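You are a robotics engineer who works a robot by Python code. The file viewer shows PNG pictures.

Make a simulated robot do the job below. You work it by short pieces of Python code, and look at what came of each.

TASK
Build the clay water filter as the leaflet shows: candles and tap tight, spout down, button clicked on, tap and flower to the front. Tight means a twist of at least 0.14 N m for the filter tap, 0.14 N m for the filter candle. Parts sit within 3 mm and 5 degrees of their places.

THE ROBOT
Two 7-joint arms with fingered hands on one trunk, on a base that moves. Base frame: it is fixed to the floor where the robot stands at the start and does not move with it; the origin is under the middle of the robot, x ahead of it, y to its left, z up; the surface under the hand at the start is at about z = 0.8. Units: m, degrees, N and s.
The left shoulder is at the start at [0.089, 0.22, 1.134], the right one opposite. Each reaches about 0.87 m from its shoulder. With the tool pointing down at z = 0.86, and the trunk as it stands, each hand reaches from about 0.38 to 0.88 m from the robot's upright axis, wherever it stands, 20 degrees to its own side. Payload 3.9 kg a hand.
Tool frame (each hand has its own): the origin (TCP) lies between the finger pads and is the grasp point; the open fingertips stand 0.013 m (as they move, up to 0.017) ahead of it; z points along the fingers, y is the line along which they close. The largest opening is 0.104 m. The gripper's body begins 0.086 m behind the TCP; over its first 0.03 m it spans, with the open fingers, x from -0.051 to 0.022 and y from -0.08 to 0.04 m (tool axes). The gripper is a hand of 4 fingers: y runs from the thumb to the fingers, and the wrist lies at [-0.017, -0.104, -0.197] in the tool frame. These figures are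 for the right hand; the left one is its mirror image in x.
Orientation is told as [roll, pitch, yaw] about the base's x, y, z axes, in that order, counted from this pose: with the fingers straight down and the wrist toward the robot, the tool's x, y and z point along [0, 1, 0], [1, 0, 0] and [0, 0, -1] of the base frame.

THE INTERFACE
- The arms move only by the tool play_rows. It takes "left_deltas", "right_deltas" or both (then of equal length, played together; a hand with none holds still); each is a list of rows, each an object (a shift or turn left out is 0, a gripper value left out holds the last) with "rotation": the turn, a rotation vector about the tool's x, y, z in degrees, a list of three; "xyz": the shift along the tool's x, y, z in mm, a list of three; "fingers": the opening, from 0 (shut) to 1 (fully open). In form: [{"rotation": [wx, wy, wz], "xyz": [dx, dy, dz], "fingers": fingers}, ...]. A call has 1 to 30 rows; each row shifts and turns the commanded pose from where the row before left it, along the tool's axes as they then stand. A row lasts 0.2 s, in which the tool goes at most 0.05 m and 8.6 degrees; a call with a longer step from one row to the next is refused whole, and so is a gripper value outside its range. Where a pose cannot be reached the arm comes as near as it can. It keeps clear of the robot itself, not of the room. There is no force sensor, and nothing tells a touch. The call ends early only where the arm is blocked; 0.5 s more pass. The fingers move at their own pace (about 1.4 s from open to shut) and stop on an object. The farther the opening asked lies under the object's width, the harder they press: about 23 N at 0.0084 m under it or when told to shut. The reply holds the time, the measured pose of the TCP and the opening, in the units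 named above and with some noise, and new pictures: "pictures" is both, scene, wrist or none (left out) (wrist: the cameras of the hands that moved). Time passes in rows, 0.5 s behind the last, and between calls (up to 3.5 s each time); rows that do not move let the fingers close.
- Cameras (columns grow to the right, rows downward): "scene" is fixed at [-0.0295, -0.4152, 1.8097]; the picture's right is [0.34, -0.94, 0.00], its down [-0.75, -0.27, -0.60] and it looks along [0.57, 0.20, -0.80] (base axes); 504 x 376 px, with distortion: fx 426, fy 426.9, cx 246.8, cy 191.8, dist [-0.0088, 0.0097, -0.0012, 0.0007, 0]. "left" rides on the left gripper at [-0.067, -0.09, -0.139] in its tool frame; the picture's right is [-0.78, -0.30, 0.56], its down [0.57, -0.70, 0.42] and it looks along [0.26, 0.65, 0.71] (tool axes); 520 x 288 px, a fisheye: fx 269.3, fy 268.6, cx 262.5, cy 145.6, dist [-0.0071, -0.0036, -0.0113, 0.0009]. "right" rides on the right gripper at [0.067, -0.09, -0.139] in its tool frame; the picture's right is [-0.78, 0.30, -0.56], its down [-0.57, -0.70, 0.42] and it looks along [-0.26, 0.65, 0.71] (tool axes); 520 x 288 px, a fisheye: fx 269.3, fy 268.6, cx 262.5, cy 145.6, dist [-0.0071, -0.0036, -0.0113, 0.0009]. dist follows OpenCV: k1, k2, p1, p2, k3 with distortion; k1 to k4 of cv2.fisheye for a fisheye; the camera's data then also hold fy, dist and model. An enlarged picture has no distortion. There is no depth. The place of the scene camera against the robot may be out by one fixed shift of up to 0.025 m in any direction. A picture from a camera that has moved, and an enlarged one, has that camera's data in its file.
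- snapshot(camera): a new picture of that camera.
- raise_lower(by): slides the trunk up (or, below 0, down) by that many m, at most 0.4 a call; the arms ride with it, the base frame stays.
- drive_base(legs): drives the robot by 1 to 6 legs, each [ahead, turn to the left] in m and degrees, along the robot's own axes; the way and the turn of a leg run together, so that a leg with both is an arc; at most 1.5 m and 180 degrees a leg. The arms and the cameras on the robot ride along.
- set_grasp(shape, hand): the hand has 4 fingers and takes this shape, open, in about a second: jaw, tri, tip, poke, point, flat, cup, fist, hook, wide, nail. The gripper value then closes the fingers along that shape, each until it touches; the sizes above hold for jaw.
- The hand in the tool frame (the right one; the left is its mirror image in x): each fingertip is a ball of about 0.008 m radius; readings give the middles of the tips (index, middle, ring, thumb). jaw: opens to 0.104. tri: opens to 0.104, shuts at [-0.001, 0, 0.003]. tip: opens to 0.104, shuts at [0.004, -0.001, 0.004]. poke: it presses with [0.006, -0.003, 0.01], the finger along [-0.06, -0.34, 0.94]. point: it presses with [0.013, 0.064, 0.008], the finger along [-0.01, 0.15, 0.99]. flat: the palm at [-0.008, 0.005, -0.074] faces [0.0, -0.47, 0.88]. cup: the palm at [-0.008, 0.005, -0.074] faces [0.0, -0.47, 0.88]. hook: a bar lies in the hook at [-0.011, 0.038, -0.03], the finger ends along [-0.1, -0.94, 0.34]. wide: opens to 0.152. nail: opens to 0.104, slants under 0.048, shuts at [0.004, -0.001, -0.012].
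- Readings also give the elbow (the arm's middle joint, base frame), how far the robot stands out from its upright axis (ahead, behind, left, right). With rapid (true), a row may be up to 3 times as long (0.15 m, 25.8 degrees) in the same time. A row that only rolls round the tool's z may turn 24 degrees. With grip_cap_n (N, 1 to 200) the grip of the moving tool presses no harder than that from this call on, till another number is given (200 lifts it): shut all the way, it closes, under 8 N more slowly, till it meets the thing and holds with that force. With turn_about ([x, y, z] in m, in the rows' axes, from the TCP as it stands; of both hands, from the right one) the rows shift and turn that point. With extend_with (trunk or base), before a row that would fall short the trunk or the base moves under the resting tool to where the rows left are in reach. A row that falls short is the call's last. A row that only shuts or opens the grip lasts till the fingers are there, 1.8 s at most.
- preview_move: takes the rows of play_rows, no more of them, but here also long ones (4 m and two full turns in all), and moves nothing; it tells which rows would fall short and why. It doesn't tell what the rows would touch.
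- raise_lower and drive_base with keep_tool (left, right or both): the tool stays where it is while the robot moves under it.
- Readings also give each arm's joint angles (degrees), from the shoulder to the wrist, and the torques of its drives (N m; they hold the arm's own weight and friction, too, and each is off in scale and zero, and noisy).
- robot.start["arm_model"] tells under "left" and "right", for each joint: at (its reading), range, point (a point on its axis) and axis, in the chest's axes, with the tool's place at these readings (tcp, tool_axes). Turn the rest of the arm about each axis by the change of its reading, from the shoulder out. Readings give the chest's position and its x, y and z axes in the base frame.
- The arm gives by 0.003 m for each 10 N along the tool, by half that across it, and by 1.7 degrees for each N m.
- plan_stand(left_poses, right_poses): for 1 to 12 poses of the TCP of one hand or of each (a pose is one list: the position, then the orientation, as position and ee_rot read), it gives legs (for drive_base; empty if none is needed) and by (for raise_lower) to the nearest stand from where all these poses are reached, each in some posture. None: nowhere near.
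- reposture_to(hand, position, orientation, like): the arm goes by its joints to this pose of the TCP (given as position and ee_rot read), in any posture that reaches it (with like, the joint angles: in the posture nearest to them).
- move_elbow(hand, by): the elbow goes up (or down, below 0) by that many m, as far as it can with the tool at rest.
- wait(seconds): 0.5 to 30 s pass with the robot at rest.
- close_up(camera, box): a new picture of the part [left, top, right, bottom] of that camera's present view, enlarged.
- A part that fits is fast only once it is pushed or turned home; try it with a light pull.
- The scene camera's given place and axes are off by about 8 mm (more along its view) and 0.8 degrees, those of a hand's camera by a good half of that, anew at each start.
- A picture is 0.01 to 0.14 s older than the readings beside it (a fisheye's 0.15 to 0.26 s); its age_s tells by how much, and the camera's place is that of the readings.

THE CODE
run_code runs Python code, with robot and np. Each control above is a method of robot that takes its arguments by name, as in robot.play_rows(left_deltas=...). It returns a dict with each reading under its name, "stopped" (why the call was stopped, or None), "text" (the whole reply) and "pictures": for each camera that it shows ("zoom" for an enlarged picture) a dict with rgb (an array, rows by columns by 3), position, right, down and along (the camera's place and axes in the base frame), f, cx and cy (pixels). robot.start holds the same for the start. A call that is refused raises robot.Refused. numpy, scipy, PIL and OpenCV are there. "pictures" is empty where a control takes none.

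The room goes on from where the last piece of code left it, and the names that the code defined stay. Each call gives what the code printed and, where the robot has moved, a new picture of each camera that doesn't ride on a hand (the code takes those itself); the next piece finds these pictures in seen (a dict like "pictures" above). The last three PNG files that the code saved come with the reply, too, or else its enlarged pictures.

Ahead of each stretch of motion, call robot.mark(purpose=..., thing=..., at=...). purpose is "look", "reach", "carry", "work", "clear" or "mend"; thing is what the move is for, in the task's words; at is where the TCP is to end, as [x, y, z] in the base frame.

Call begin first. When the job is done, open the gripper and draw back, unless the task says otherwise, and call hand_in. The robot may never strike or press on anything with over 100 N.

Request:
begin()

```text
The code runs in /workdir/runs/start0.
t: 0.0
left_position: [0.5348, 0.1075, 1.1281]
left_ee_rot: [-0.1, 0.0, 0.0]
left_opening: 0.1036
left_shape: jaw
left_fingertips: [[-0.0116, 0.0591, 0.0028], [0.0103, 0.0598, 0.0039], [0.0353, 0.06, -0.0002], [-0.0004, -0.0607, 0.0008]]
left_joint angles: [64.9, 46.3, -27.7, 122.5, 57.0, -115.2, 63.7]
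left_joint torques: [16.95, 5.25, 7.36, 1.04, -1.02, 0.44, 0.04]
left_elbow: [0.3375, 0.3691, 1.0859]
right_position: [0.535, -0.2865, 1.1635]
right_ee_rot: [0.0, 0.0, 0.0]
right_opening: 0.1036
right_shape: jaw
right_fingertips: [[0.0111, 0.0593, 0.0031], [-0.0107, 0.0596, 0.0046], [-0.0344, 0.0589, 0.0], [0.0001, -0.0603, 0.0015]]
right_joint angles: [52.3, 80.2, -12.4, 119.4, 79.8, -97.5, 45.6]
right_joint torques: [10.98, 7.62, 7.23, -2.07, -1.06, 0.46, 0.08]
right_elbow: [0.2125, -0.4804, 1.1465]
trunk travel left (down, up): [-0.575, 0.365]
robot x, y, heading: [-0.0019, 0.003, -0.0]
stands out: [0.612, 0.235, 0.444, 0.558]
chest position: [-0.0002, -0.0004, 1.1222]
chest axes: [[1.0, 0.0, -0.0002], [0.0, 1.0, 0.0001], [0.0002, -0.0001, 1.0]]
at 0 s; pictures: scene
```

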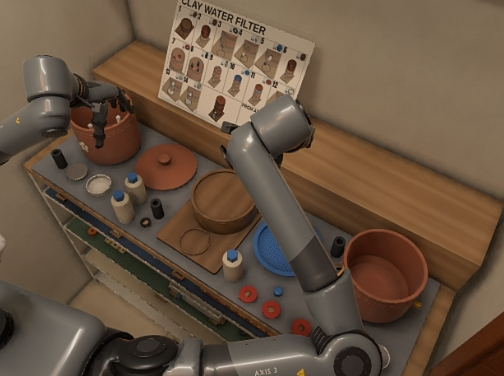

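```python
from PIL import Image
import json
print(robot.start.keys())
print(json.dumps(robot.start['arm_model'],default=str)[:3000])
def save(p,name,scale=1):
    im=Image.fromarray(np.asarray(p['rgb']).astype(np.uint8))
    if scale!=1: im=im.resize((int(im.width*scale),int(im.height*scale)),Image.LANCZOS)
    im.save(name)
r=robot.close_up(camera='scene',box=[155,0,325,130])
print(r['text'])
p=r['pictures']['zoom'];print({k:v for k,v in p.items() if k!='rgb'},p['rgb'].shape)
save(p,'leaf.png',2)
r=robot.snapshot(camera='left');save(r['pictures']['left'],'l.png',2)
r=robot.snapshot(camera='right');save(r['pictures']['right'],'r.png',2)
```

```text
dict_keys(['stopped', 'text', 't', 'left_position', 'left_ee_rot', 'left_opening', 'left_shape', 'left_fingertips', 'left_joint angles', 'left_joint torques', 'left_elbow', 'right_position', 'right_ee_rot', 'right_opening', 'right_shape', 'right_fingertips', 'right_joint angles', 'right_joint torques', 'right_elbow', 'trunk travel left (down, up)', 'robot x, y, heading', 'stands out', 'chest position', 'chest axes', 'pictures', 'arm_model'])
{"left": {"at": [64.93, 46.28, -27.68, 122.46, 57.0, -115.17, 63.7], "range": [[-66.0, 170.0], [-23.0, 147.0], [-147.0, 147.0], [2.0, 144.0], [-164.0, 164.0], [-115.0, 115.0], [-172.0, 172.0]], "point": [[0.0698, 0.1536, 0.0001], [0.0884, 0.2196, 0.0114], [0.1571, 0.2694, -0.0068], [0.3346, 0.3678, -0.0328], [0.3707, 0.2842, 0.0342], [0.4297, 0.1234, 0.202], [0.4628, 0.1234, 0.1581]], "axis": [[0.0001, -0.9554, -0.2955], [0.4236, -0.2676, 0.8654], [-0.7916, -0.5739, 0.21], [0.1932, -0.5611, -0.8049], [-0.0642, 0.8114, -0.581], [-0.7159, -0.4431, -0.5396], [-0.6019, 0.0001, 0.7985]], "slides": [false, false, false, false, false, false, false], "tcp": [0.5342, 0.1066, 0.0055], "tool_axes":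 [[0.0, 1.0, -0.0001], [1.0, 0.0, 0.0002], [0.0002, -0.0001, -1.0]]}, "right": {"at": [52.34, 80.21, -12.41, 119.45, 79.78, -97.51, 45.65], "range": [[-66.0, 170.0], [-23.0, 147.0], [-147.0, 147.0], [2.0, 144.0], [-164.0, 164.0], [-115.0, 115.0], [-172.0, 172.0]], "point": [[0.0698, -0.1535, 0.0001], [0.0861, -0.2206, 0.0077], [0.1172, -0.3016, 0.0076], [0.2122, -0.4819, 0.0252], [0.2843, -0.4246, 0.0908], [0.4295, -0.3034, 0.2381], [0.4626, -0.3034, 0.1942]], "axis": [[-0.0001, -0.9553, 0.2956], [-0.6108, -0.234, -0.7564], [0.3592, -0.9333, -0.0014], [-0.5579, -0.2159, 0.8014], [0.4749, 0.7088, 0.5215], [0.5709, -0.6992, 0.4304], [0.6019, -0.0001, -0.7986]], "slides": [false, false, false, false, false, false, false], "tcp": [0.534, -0.2866, 0.0416], "tool_axes": [[0.0002, 1.0, 0.0], [1.0, -0.0002, 0.0001], [0.0001, 0.0, -1.0]]}}
2.90 times; it has an f, cx and cy of its own
{'position': array([-0.0295, -0.4152,  1.8097]), 'right': array([ 0.3379, -0.9412,  0.    ]), 'down': array([-0.7515, -0.2698, -0.602 ]), 'along': array([ 0.5666,  0.2034, -0.7985]), 'f': 1235.8, 'cx': 271.8, 'cy': 555.1, 'age_s': 0.052} (376, 504, 3)
at 0 s; pictures: leaf.png, l.png, r.png
```

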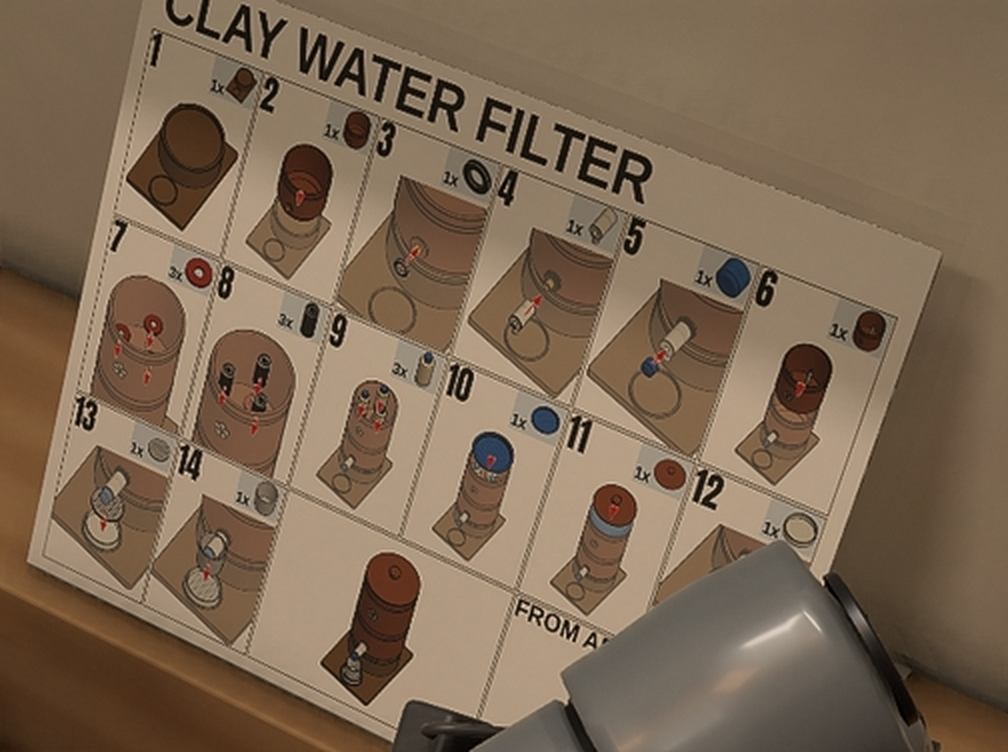

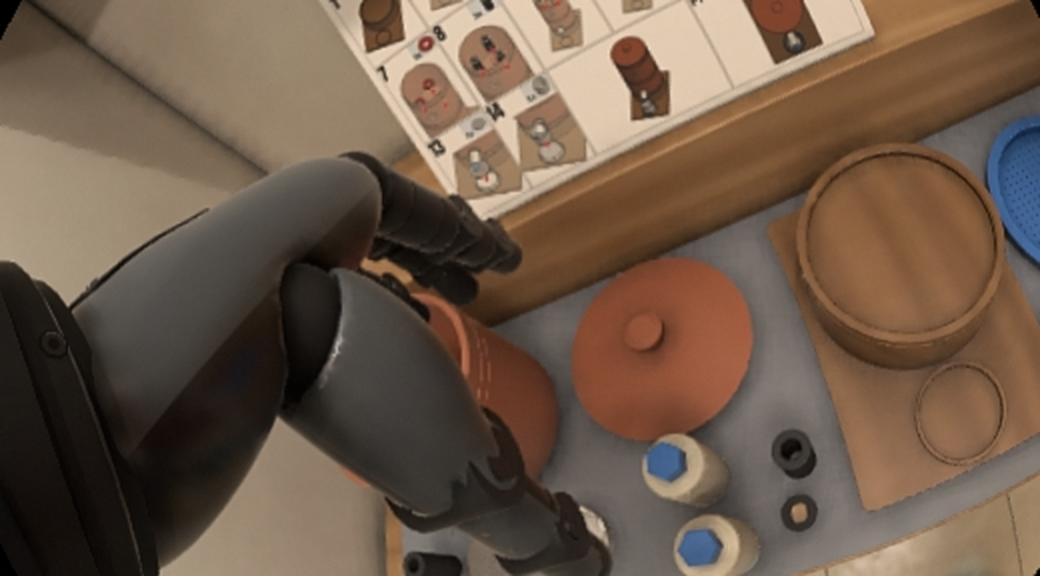

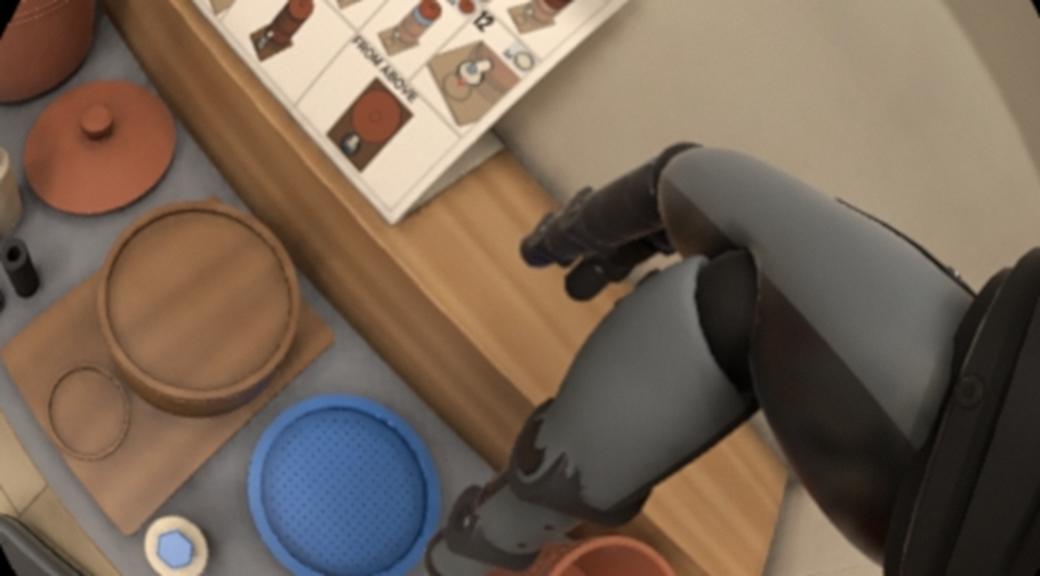

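```python
def zoom(cam,box,name,scale=2):
    r=robot.close_up(camera=cam,box=box); p=r['pictures']['zoom']; save(p,name,scale); return p
zoom('scene',[168,0,248,60],'a.png')
zoom('scene',[230,25,310,85],'b.png')
zoom('scene',[160,38,240,98],'c.png')
```

```text
at 0 s; pictures: a.png, b.png, c.png
```

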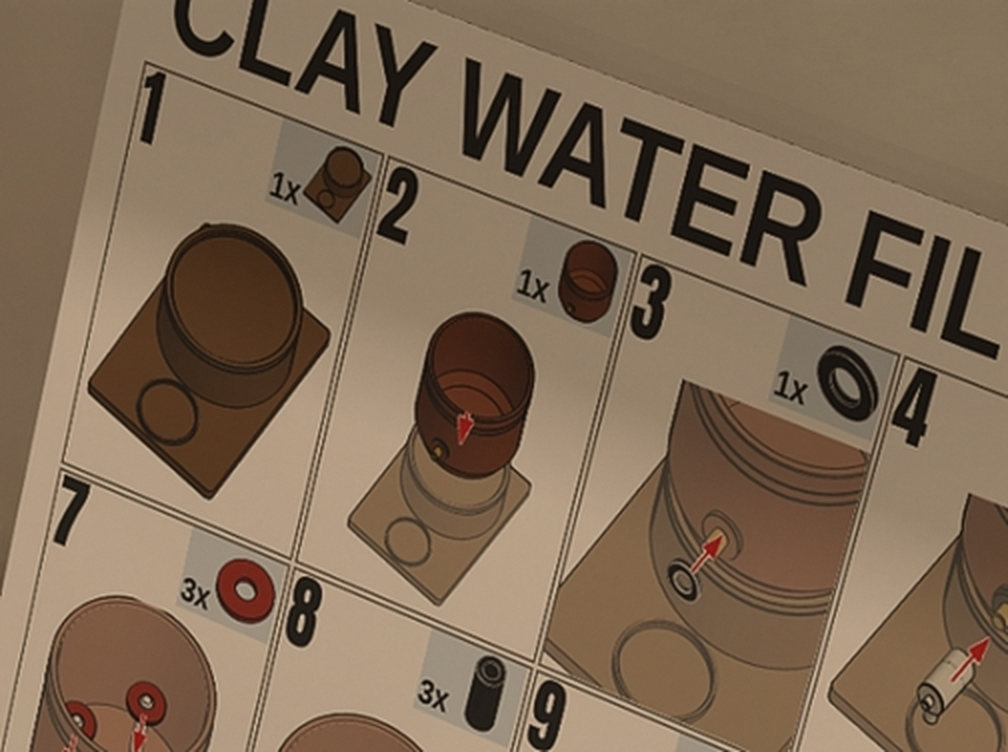

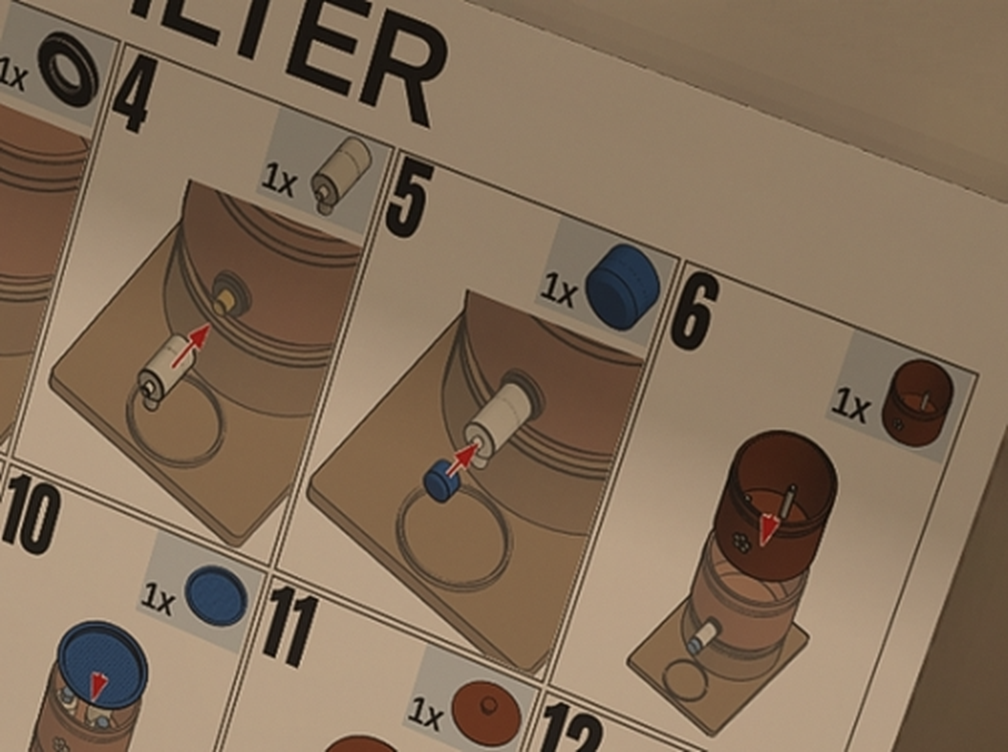

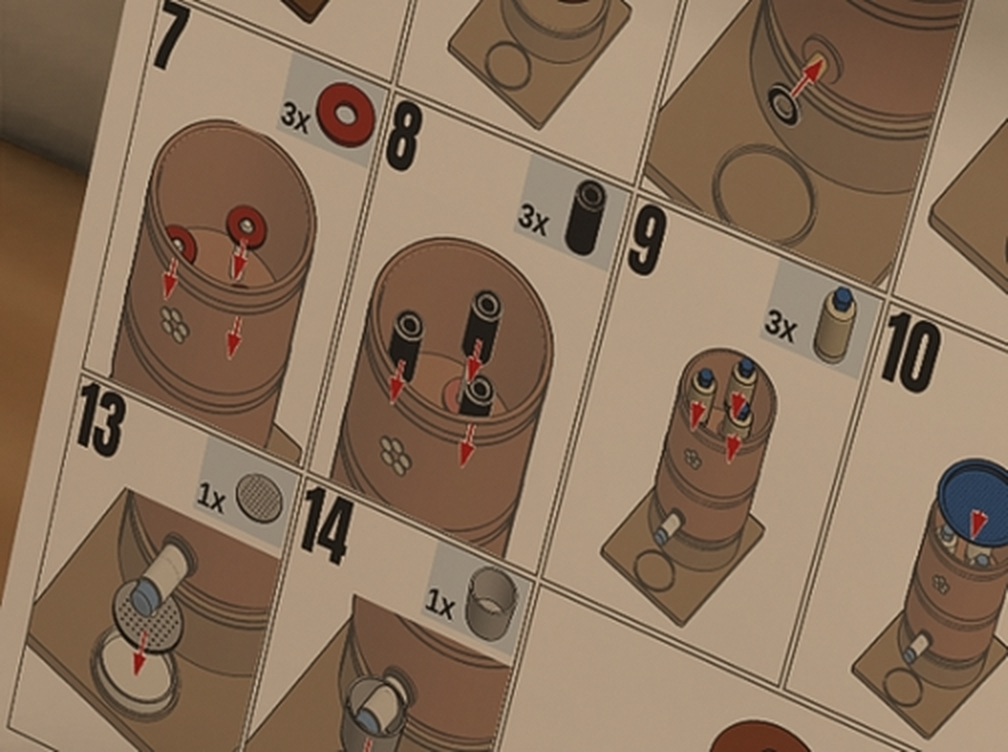

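```python
zoom('scene',[158,65,238,125],'a.png')
zoom('scene',[220,55,300,115],'b.png')
zoom('right',[130,0,320,110],'c.png')
```

```text
at 0 s; pictures: a.png, b.png, c.png
```

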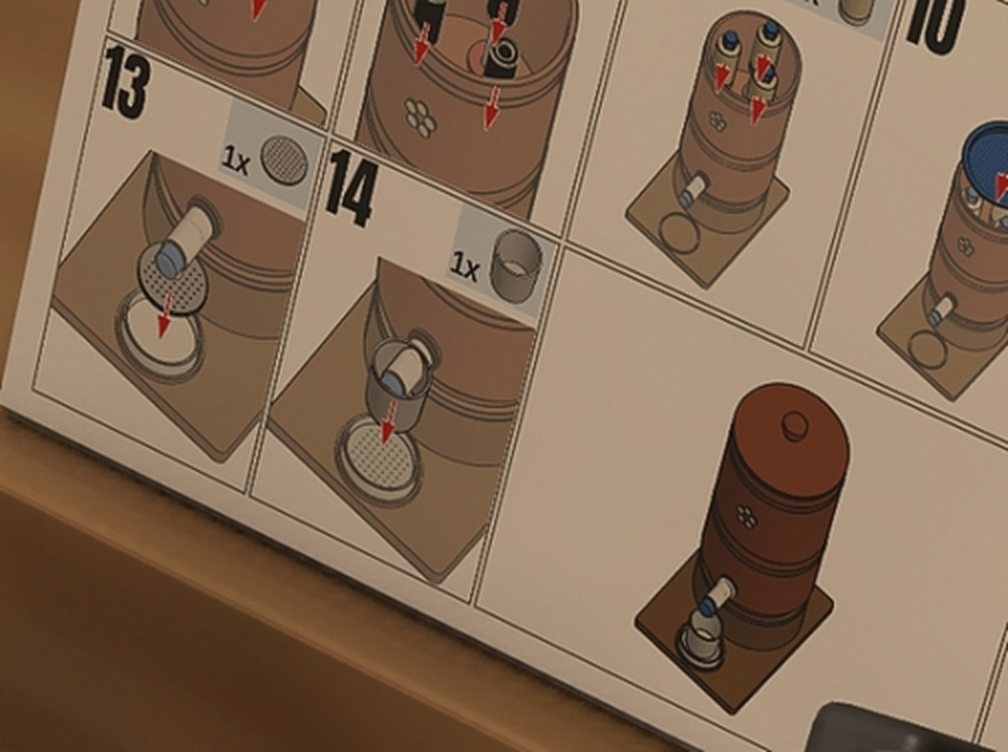

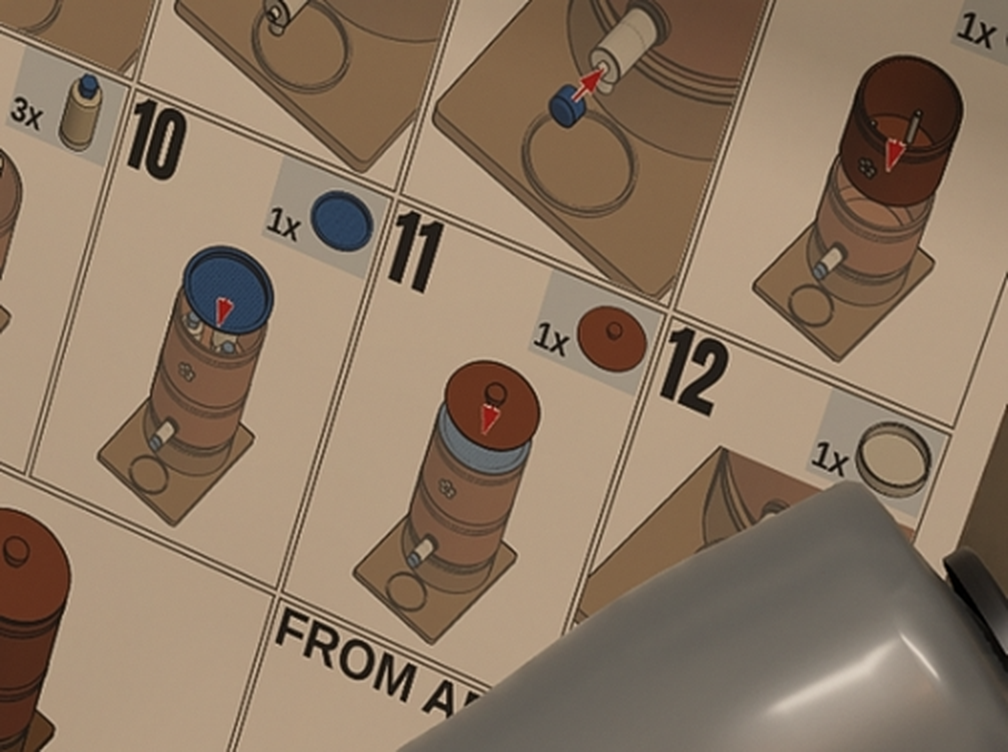

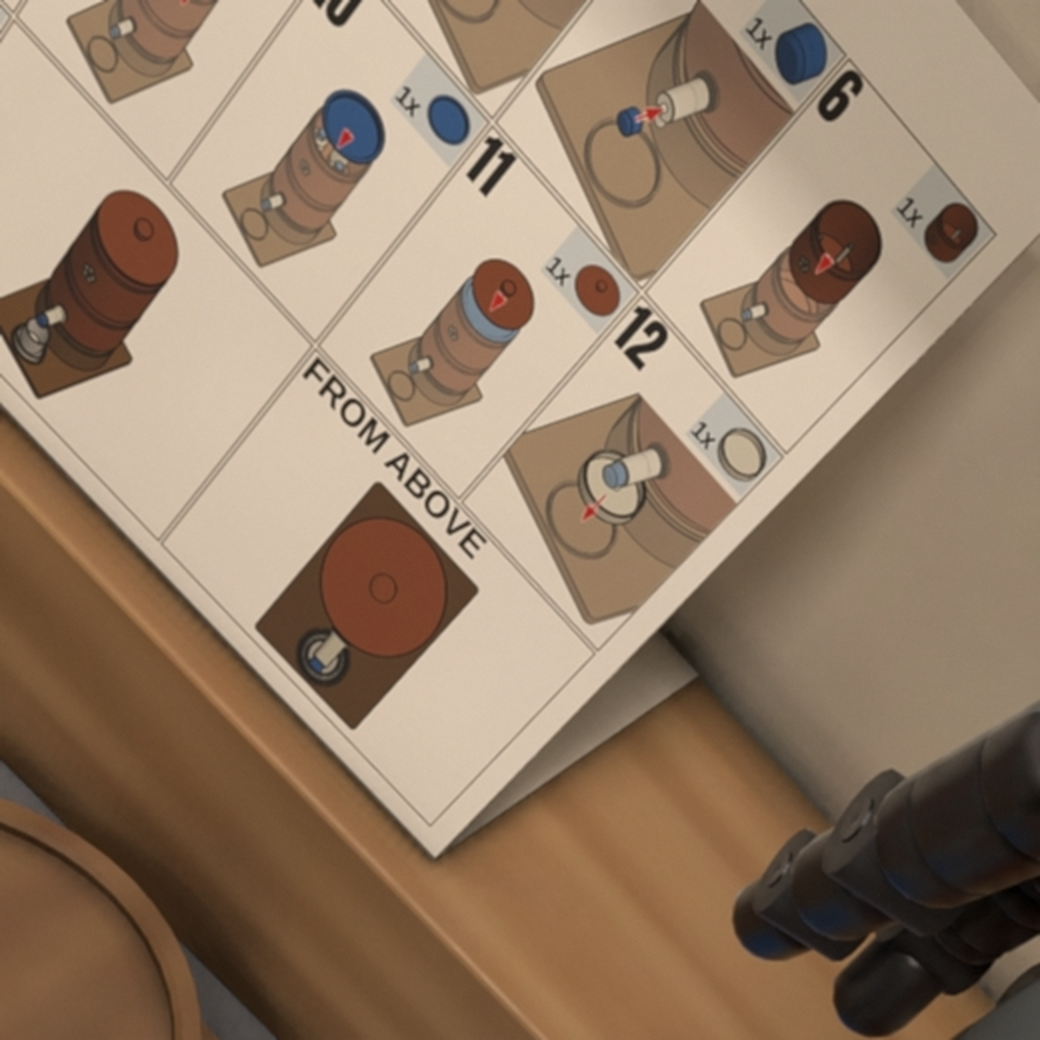

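```python
zoom('scene',[35,90,175,200],'a.png')
zoom('scene',[95,140,275,275],'b.png')
zoom('scene',[200,210,440,376],'c.png')
```

```text
at 0 s; pictures: a.png, b.png, c.png
```

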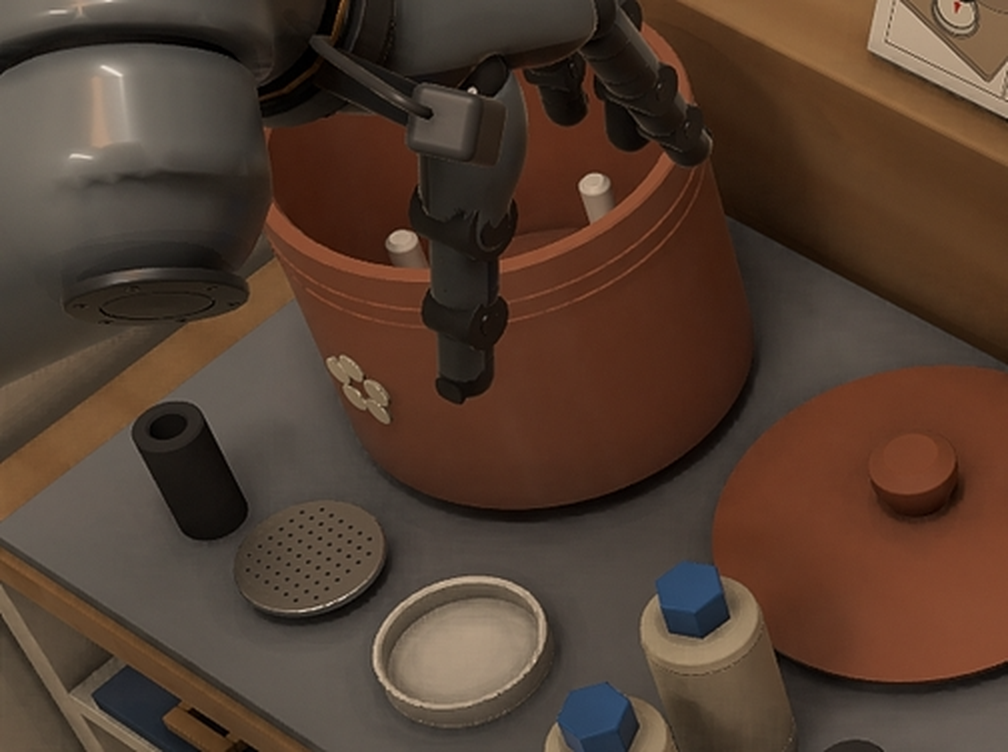

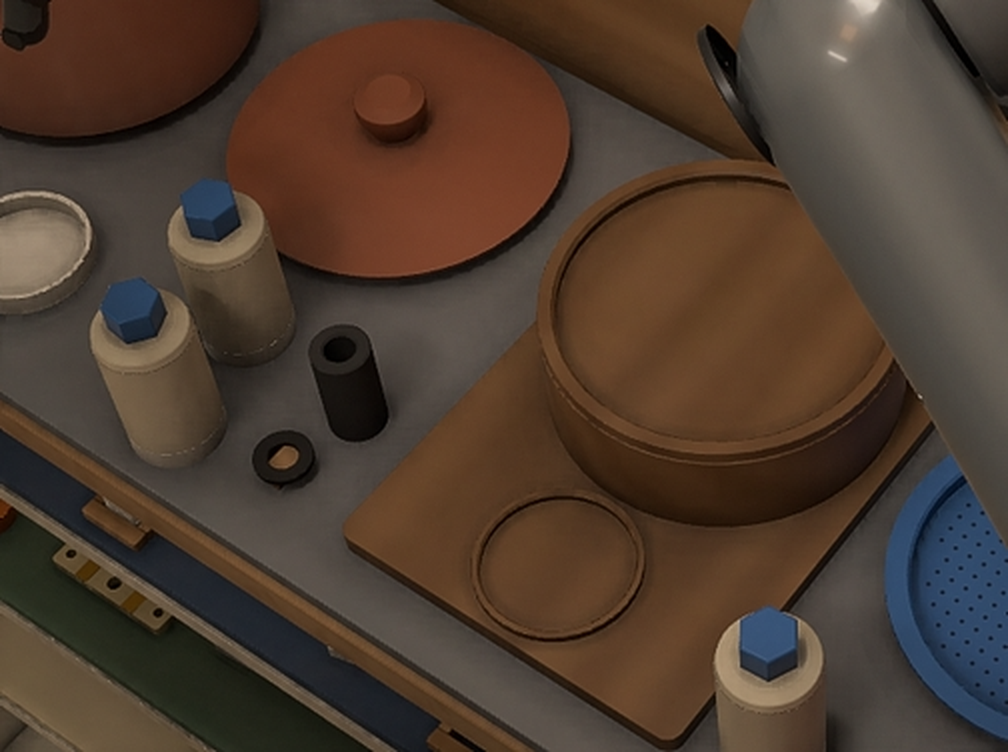

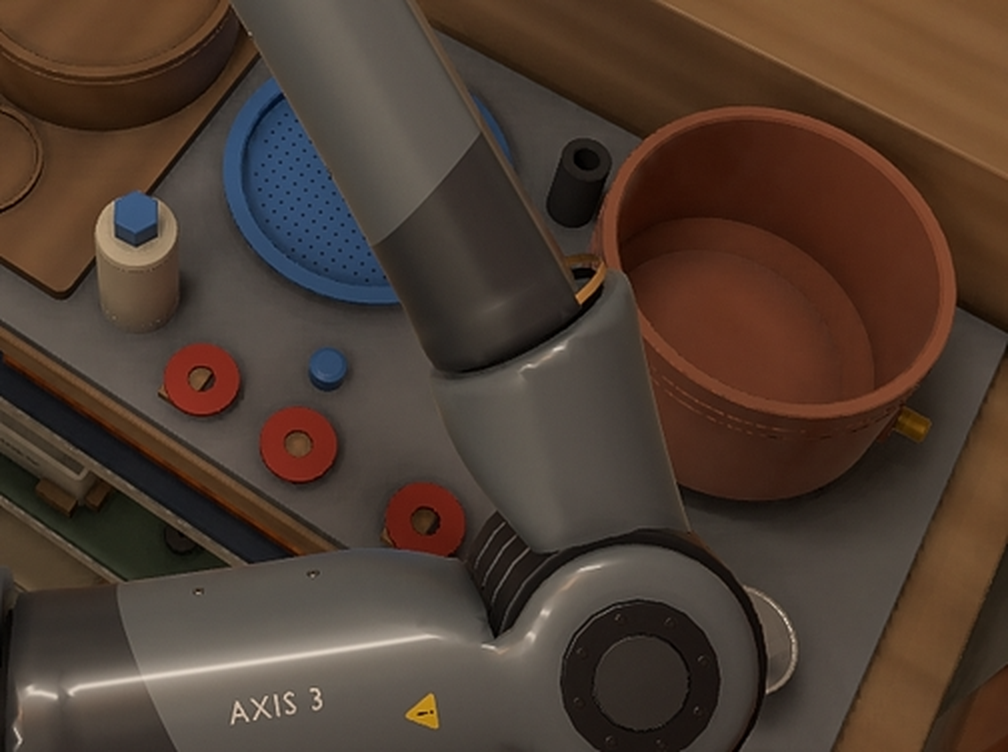

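```python
Z={}
Z['w']=zoom('scene',[230,270,314,333],'a.png')
Z['g']=zoom('scene',[105,170,189,233],'b.png')
Z['s']=zoom('scene',[360,275,444,338],'c.png')
```

```text
at 0 s; pictures: a.png, b.png, c.png
```

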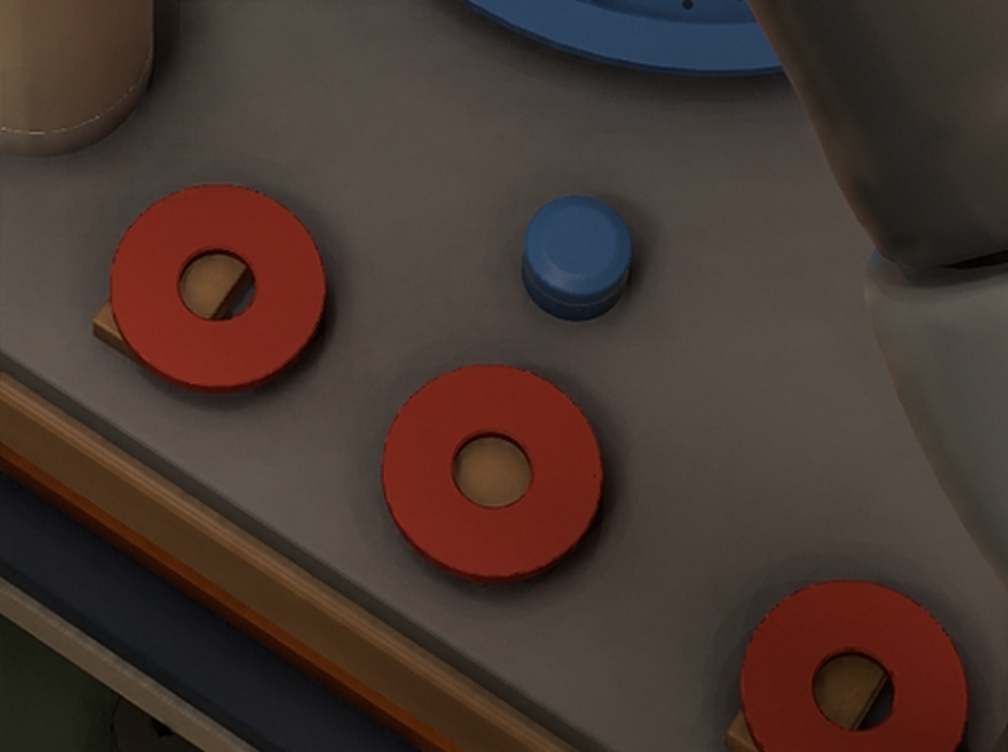

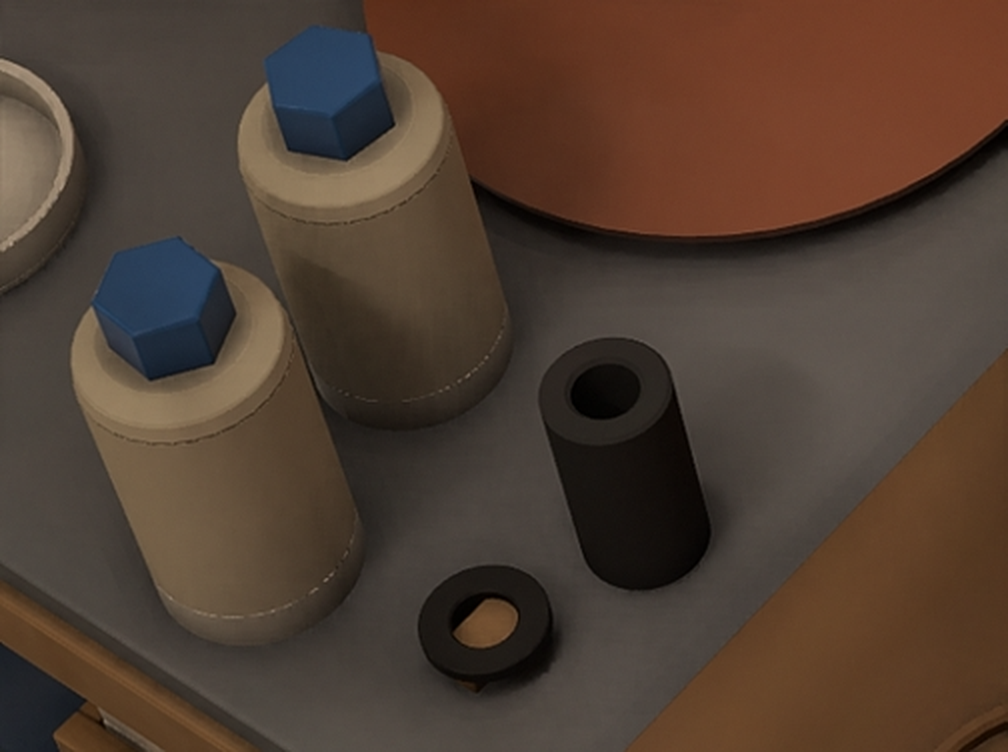

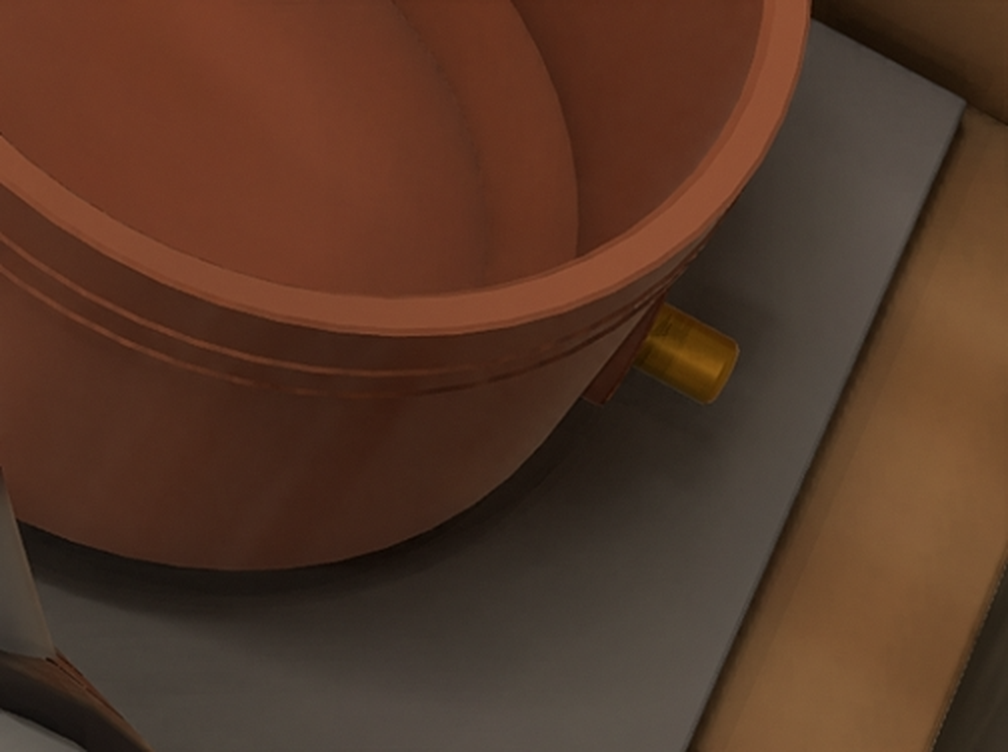

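```python
import cv2, pickle
from scipy.spatial.transform import Rotation as Rot
from scipy.optimize import least_squares
np.set_printoptions(precision=4,suppress=True,linewidth=160)
S0=robot.start['pictures']['scene']
print({k:v for k,v in S0.items() if k!='rgb'})
L0=robot.snapshot(camera='left'); print(L0['text']); print(L0.keys())
print({k:v for k,v in L0['pictures']['left'].items() if k!='rgb'})
pl=zoom('left',[270,60,520,288],'a.png',2); print({k:v for k,v in pl.items() if k!='rgb'},pl['rgb'].shape)
pr=zoom('right',[0,30,250,288],'b.png',2); print({k:v for k,v in pr.items() if k!='rgb'},pr['rgb'].shape)
ps=zoom('scene',[95,140,275,275],'c.png',2)
```

```text
{'position': array([-0.0295, -0.4152,  1.8097]), 'right': array([ 0.3379, -0.9412,  0.    ]), 'down': array([-0.7515, -0.2698, -0.602 ]), 'along': array([ 0.5666,  0.2034, -0.7985]), 'f': 426.0, 'cx': 246.8, 'cy': 191.8, 'fy': 426.9, 'dist': array([-0.0088,  0.0097, -0.0012,  0.0007,  0.    ]), 'model': 'radial', 'age_s': 0.052}
taken
dict_keys(['stopped', 'text', 'taken', 'pictures'])
{'position': array([0.4457, 0.0391, 1.2672]), 'right': array([-0.2958, -0.7766, -0.5562]), 'down': array([-0.7021,  0.5716, -0.4247]), 'along': array([ 0.6477,  0.2648, -0.7144]), 'f': 269.3, 'cx': 262.5, 'cy': 145.6, 'fy': 268.6, 'dist': array([-0.0071, -0.0036, -0.0113,  0.0009]), 'model': 'fisheye', 'age_s': 0.217}
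{'position': array([0.4457, 0.0391, 1.2672]), 'right': array([-0.2958, -0.7766, -0.5562]), 'down': array([-0.7021,  0.5716, -0.4247]), 'along': array([ 0.6477,  0.2648, -0.7144]), 'f': 194.4, 'cx': 102.9, 'cy': 102.9, 'age_s': 0.217} (520, 520, 3)
{'position': array([ 0.4454, -0.2193,  1.3033]), 'right': array([ 0.2962, -0.7759,  0.5569]), 'down': array([-0.7008, -0.5728, -0.4253]), 'along': array([ 0.649 , -0.2643, -0.7134]), 'f': 176.9, 'cx': 379.1, 'cy': 140.5, 'age_s': 0.233} (520, 520, 3)
at 0 s; pictures: a.png, b.png, c.png
```

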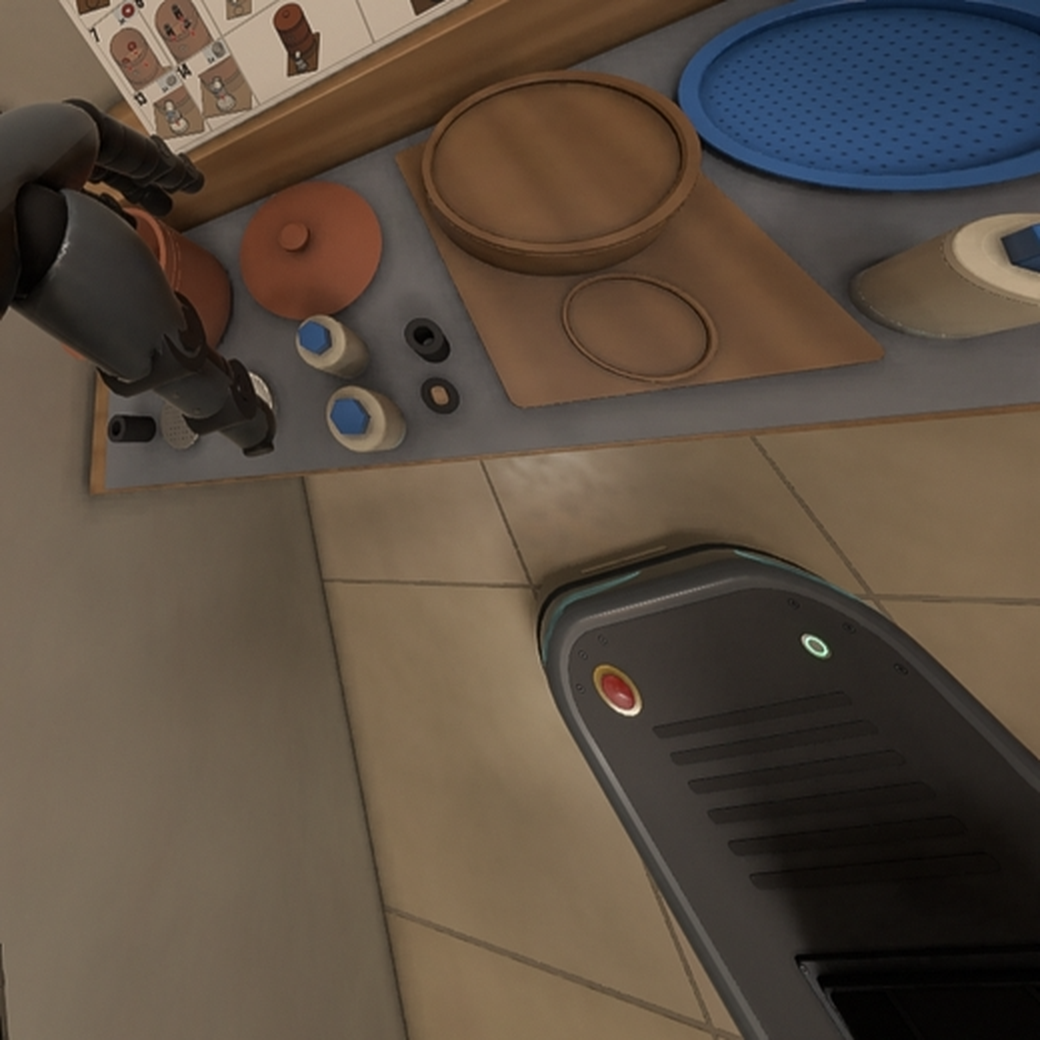

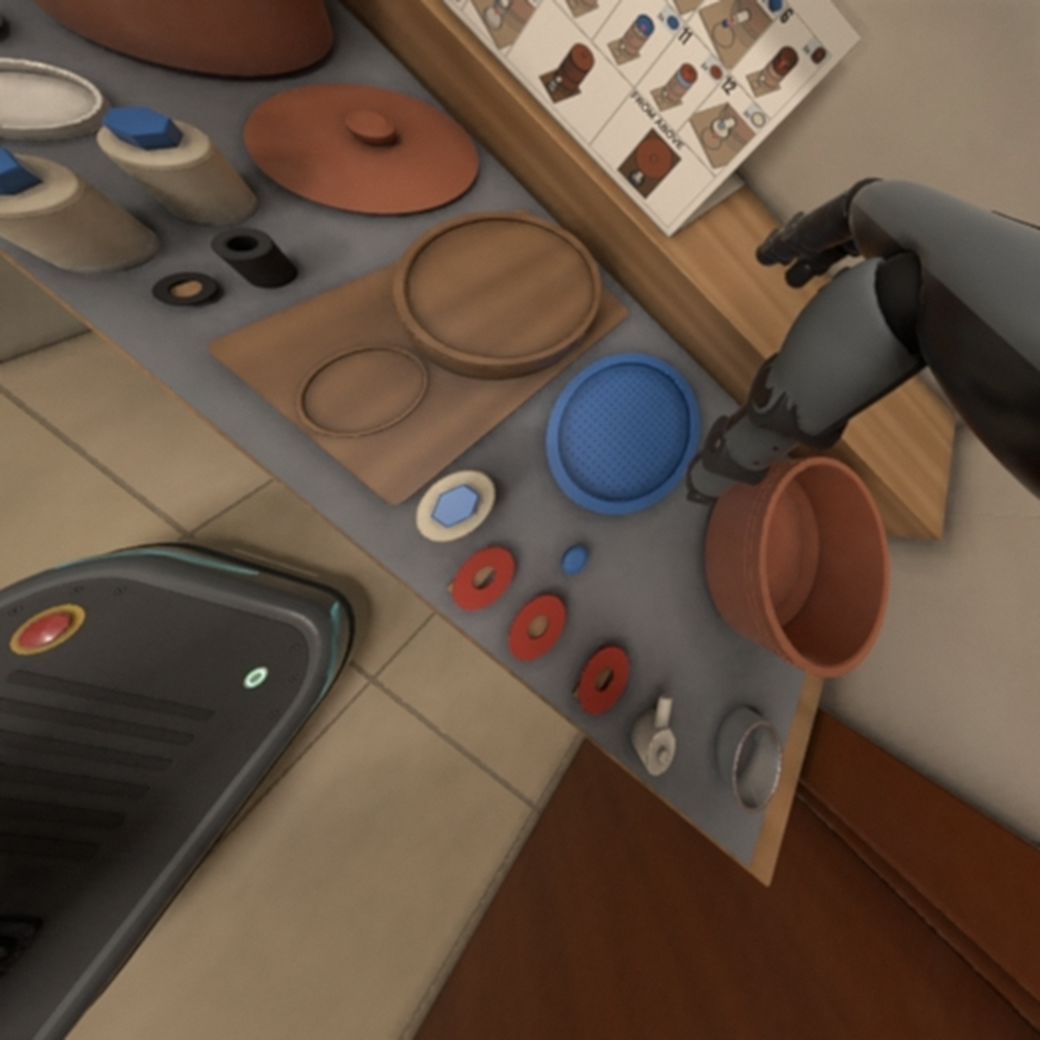

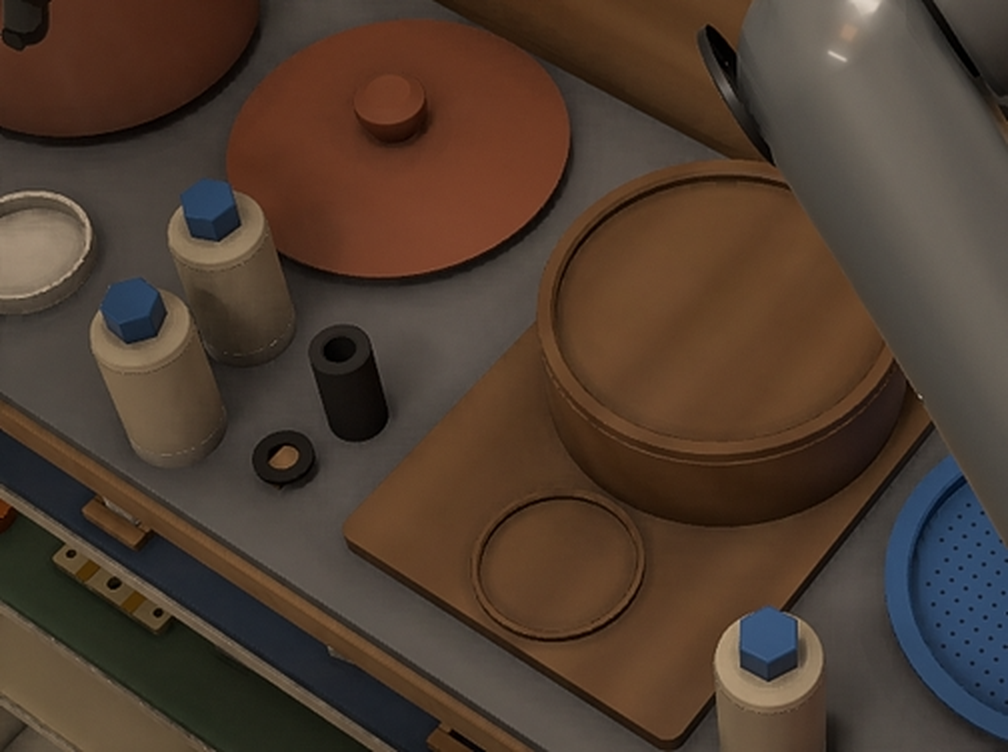

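```python
def ray(p,u,v):
    d=np.array(p['right'])*(u-p['cx'])/p['f']+np.array(p['down'])*(v-p['cy'])/p['f']+np.array(p['along'])
    return np.array(p['position']),d/np.linalg.norm(d)
def onz(p,u,v,z):
    o,d=ray(p,u,v); return o+d*(z-o[2])/d[2]
def tri(rs):
    A=np.zeros((3,3));b=np.zeros(3)
    for o,d in rs:
        M=np.eye(3)-np.outer(d,d);A+=M;b+=M@o
    X=np.linalg.solve(A,b)
    return X,[round(1000*np.linalg.norm(np.cross(X-o,d)),1) for o,d in rs]
h=lambda u,v:(u/2-0.25,v/2-0.25)
pts={'plateFL':[(ps,345,535),(pl,521,408),(pr,209,347)],
'plateFR':[(ps,672,744),(pl,885,358),(pr,396,505)],
'gasket':[(ps,284,457),(pl,440,396),(pr,187,288)],
'sleeveB':[(ps,339,349),(pl,423,334),(pr,240,243)],
'candA':[(ps,208,199),(pl,314,336),(pr,135,120)],
'candB':[(ps,131,299),(pl,349,416)],
'candC':[(ps,769,630),(pr,455,506)],
'knob':[(ps,390,98),(pl,294,237),(pr,369,124)],
'ring':[(ps,559,565),(pl,635,326),(pr,366,390)],
'standtop':[(ps,727,303),(pl,552,157),(pr,499,287)]}
for k,v in pts.items():
    print(k,*tri([ray(p,*h(u,w)) for p,u,w in v]), tri([ray(p,*h(u,w)) for p,u,w in v[1:]]) if len(v)>2 else '')
```

```text
plateFL [0.4589 0.021  0.8141] [np.float64(5.8), np.float64(4.1), np.float64(6.7)] (array([0.4609, 0.018 , 0.8324]), [np.float64(1.3), np.float64(1.3)])
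plateFR [ 0.4104 -0.1706  0.8098] [np.float64(4.9), np.float64(4.4), np.float64(6.5)] (array([ 0.4137, -0.1673,  0.8269]), [np.float64(1.9), np.float64(1.9)])
gasket [0.4897 0.0706 0.8132] [np.float64(5.8), np.float64(4.2), np.float64(6.0)] (array([0.4906, 0.0658, 0.8311]), [np.float64(0.7), np.float64(0.7)])
sleeveB [0.5282 0.0492 0.8677] [np.float64(7.1), np.float64(5.2), np.float64(5.6)] (array([0.5283, 0.0456, 0.8834]), [np.float64(0.5), np.float64(0.5)])
candA [0.5566 0.1244 0.9189] [np.float64(6.6), np.float64(4.2), np.float64(4.9)] (array([0.5561, 0.1191, 0.9312]), [np.float64(0.1), np.float64(0.1)])
candB [0.4946 0.1334 0.9024] [np.float64(3.4), np.float64(3.4)] 
candC [ 0.432  -0.2103  0.895 ] [np.float64(1.8), np.float64(1.8)] 
knob [0.6856 0.1018 0.8645] [np.float64(6.5), np.float64(2.2), np.float64(5.0)] (array([0.6843, 0.1001, 0.8728]), [np.float64(1.1), np.float64(1.1)])
ring [ 0.4768 -0.0849  0.8177] [np.float64(5.7), np.float64(4.1), np.float64(6.4)] (array([ 0.4781, -0.0842,  0.8344]), [np.float64(1.1), np.float64(1.1)])
standtop [ 0.5972 -0.1206  0.8928] [np.float64(8.3), np.float64(2.3), np.float64(8.8)] (array([ 0.5927, -0.1156,  0.9084]), [np.float64(0.1), np.float64(0.1)])
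at 0 s; pictures: none, as the robot has not moved
```

```python
import time
t0=time.time()
for i in range(4):
    p=robot.snapshot(camera='right')['pictures']['right']; print(p['position'],p['along'],p['right'])
print(time.time()-t0)
r=robot.preview_move(right_deltas=[{'xyz':[0,0,10]}]); print(r)
import os; print(os.getcwd(), os.cpu_count())
print([m for m in dir(robot) if not m.startswith('_')])
```

```text
[ 0.4454 -0.2193  1.3033] [ 0.649  -0.2643 -0.7134] [ 0.2962 -0.7759  0.5569]
[ 0.4454 -0.2193  1.3033] [ 0.649  -0.2643 -0.7134] [ 0.2962 -0.7759  0.5569]
[ 0.4454 -0.2193  1.3033] [ 0.649  -0.2643 -0.7134] [ 0.2962 -0.7759  0.5569]
[ 0.4454 -0.2193  1.3033] [ 0.649  -0.2643 -0.7134] [ 0.2962 -0.7759  0.5569]
1.6486577987670898
{'stopped': None, 'text': 'every row is in reach\nright fingertips at the last pose, as now bent (base frame): [[0.593, -0.275, 1.151], [0.594, -0.298, 1.15], [0.593, -0.322, 1.154], [0.474, -0.287, 1.153]]', 'every row is in reach': '', 'right fingertips at the last pose, as now bent (base frame)': [[0.593, -0.275, 1.151], [0.594, -0.298, 1.15], [0.593, -0.322, 1.154], [0.474, -0.287, 1.153]], 'pictures': {}}
/workdir/runs/start0 2
['Refused', 'start']
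at 0 s; pictures: scene
```

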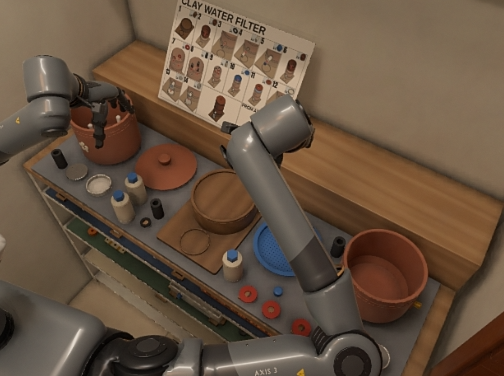

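```python
zoom('scene',[0,40,150,160],'a.png')
p=zoom('right',[250,255,400,288],'b.png',2); print({k:v for k,v in p.items() if k!='rgb'})
p=zoom('right',[220,90,400,288],'c.png',2); print({k:v for k,v in p.items() if k!='rgb'})
try:
    p=robot.close_up(camera='right',box=[260,330,360,430]); print(p['text'])
except robot.Refused as e: print(e)
```

```text
{'position': array([ 0.4454, -0.2193,  1.3033]), 'right': array([ 0.2962, -0.7759,  0.5569]), 'down': array([-0.7008, -0.5728, -0.4253]), 'along': array([ 0.649 , -0.2643, -0.7134]), 'f': 757.9, 'cx': 38.9, 'cy': -153.8, 'age_s': 0.233}
{'position': array([ 0.4454, -0.2193,  1.3033]), 'right': array([ 0.2962, -0.7759,  0.5569]), 'down': array([-0.7008, -0.5728, -0.4253]), 'along': array([ 0.649 , -0.2643, -0.7134]), 'f': 583.7, 'cx': 126.2, 'cy': 135.0, 'age_s': 0.233}
330 is not a number from 0 to 288
at 0 s; pictures: a.png, b.png, c.png
```

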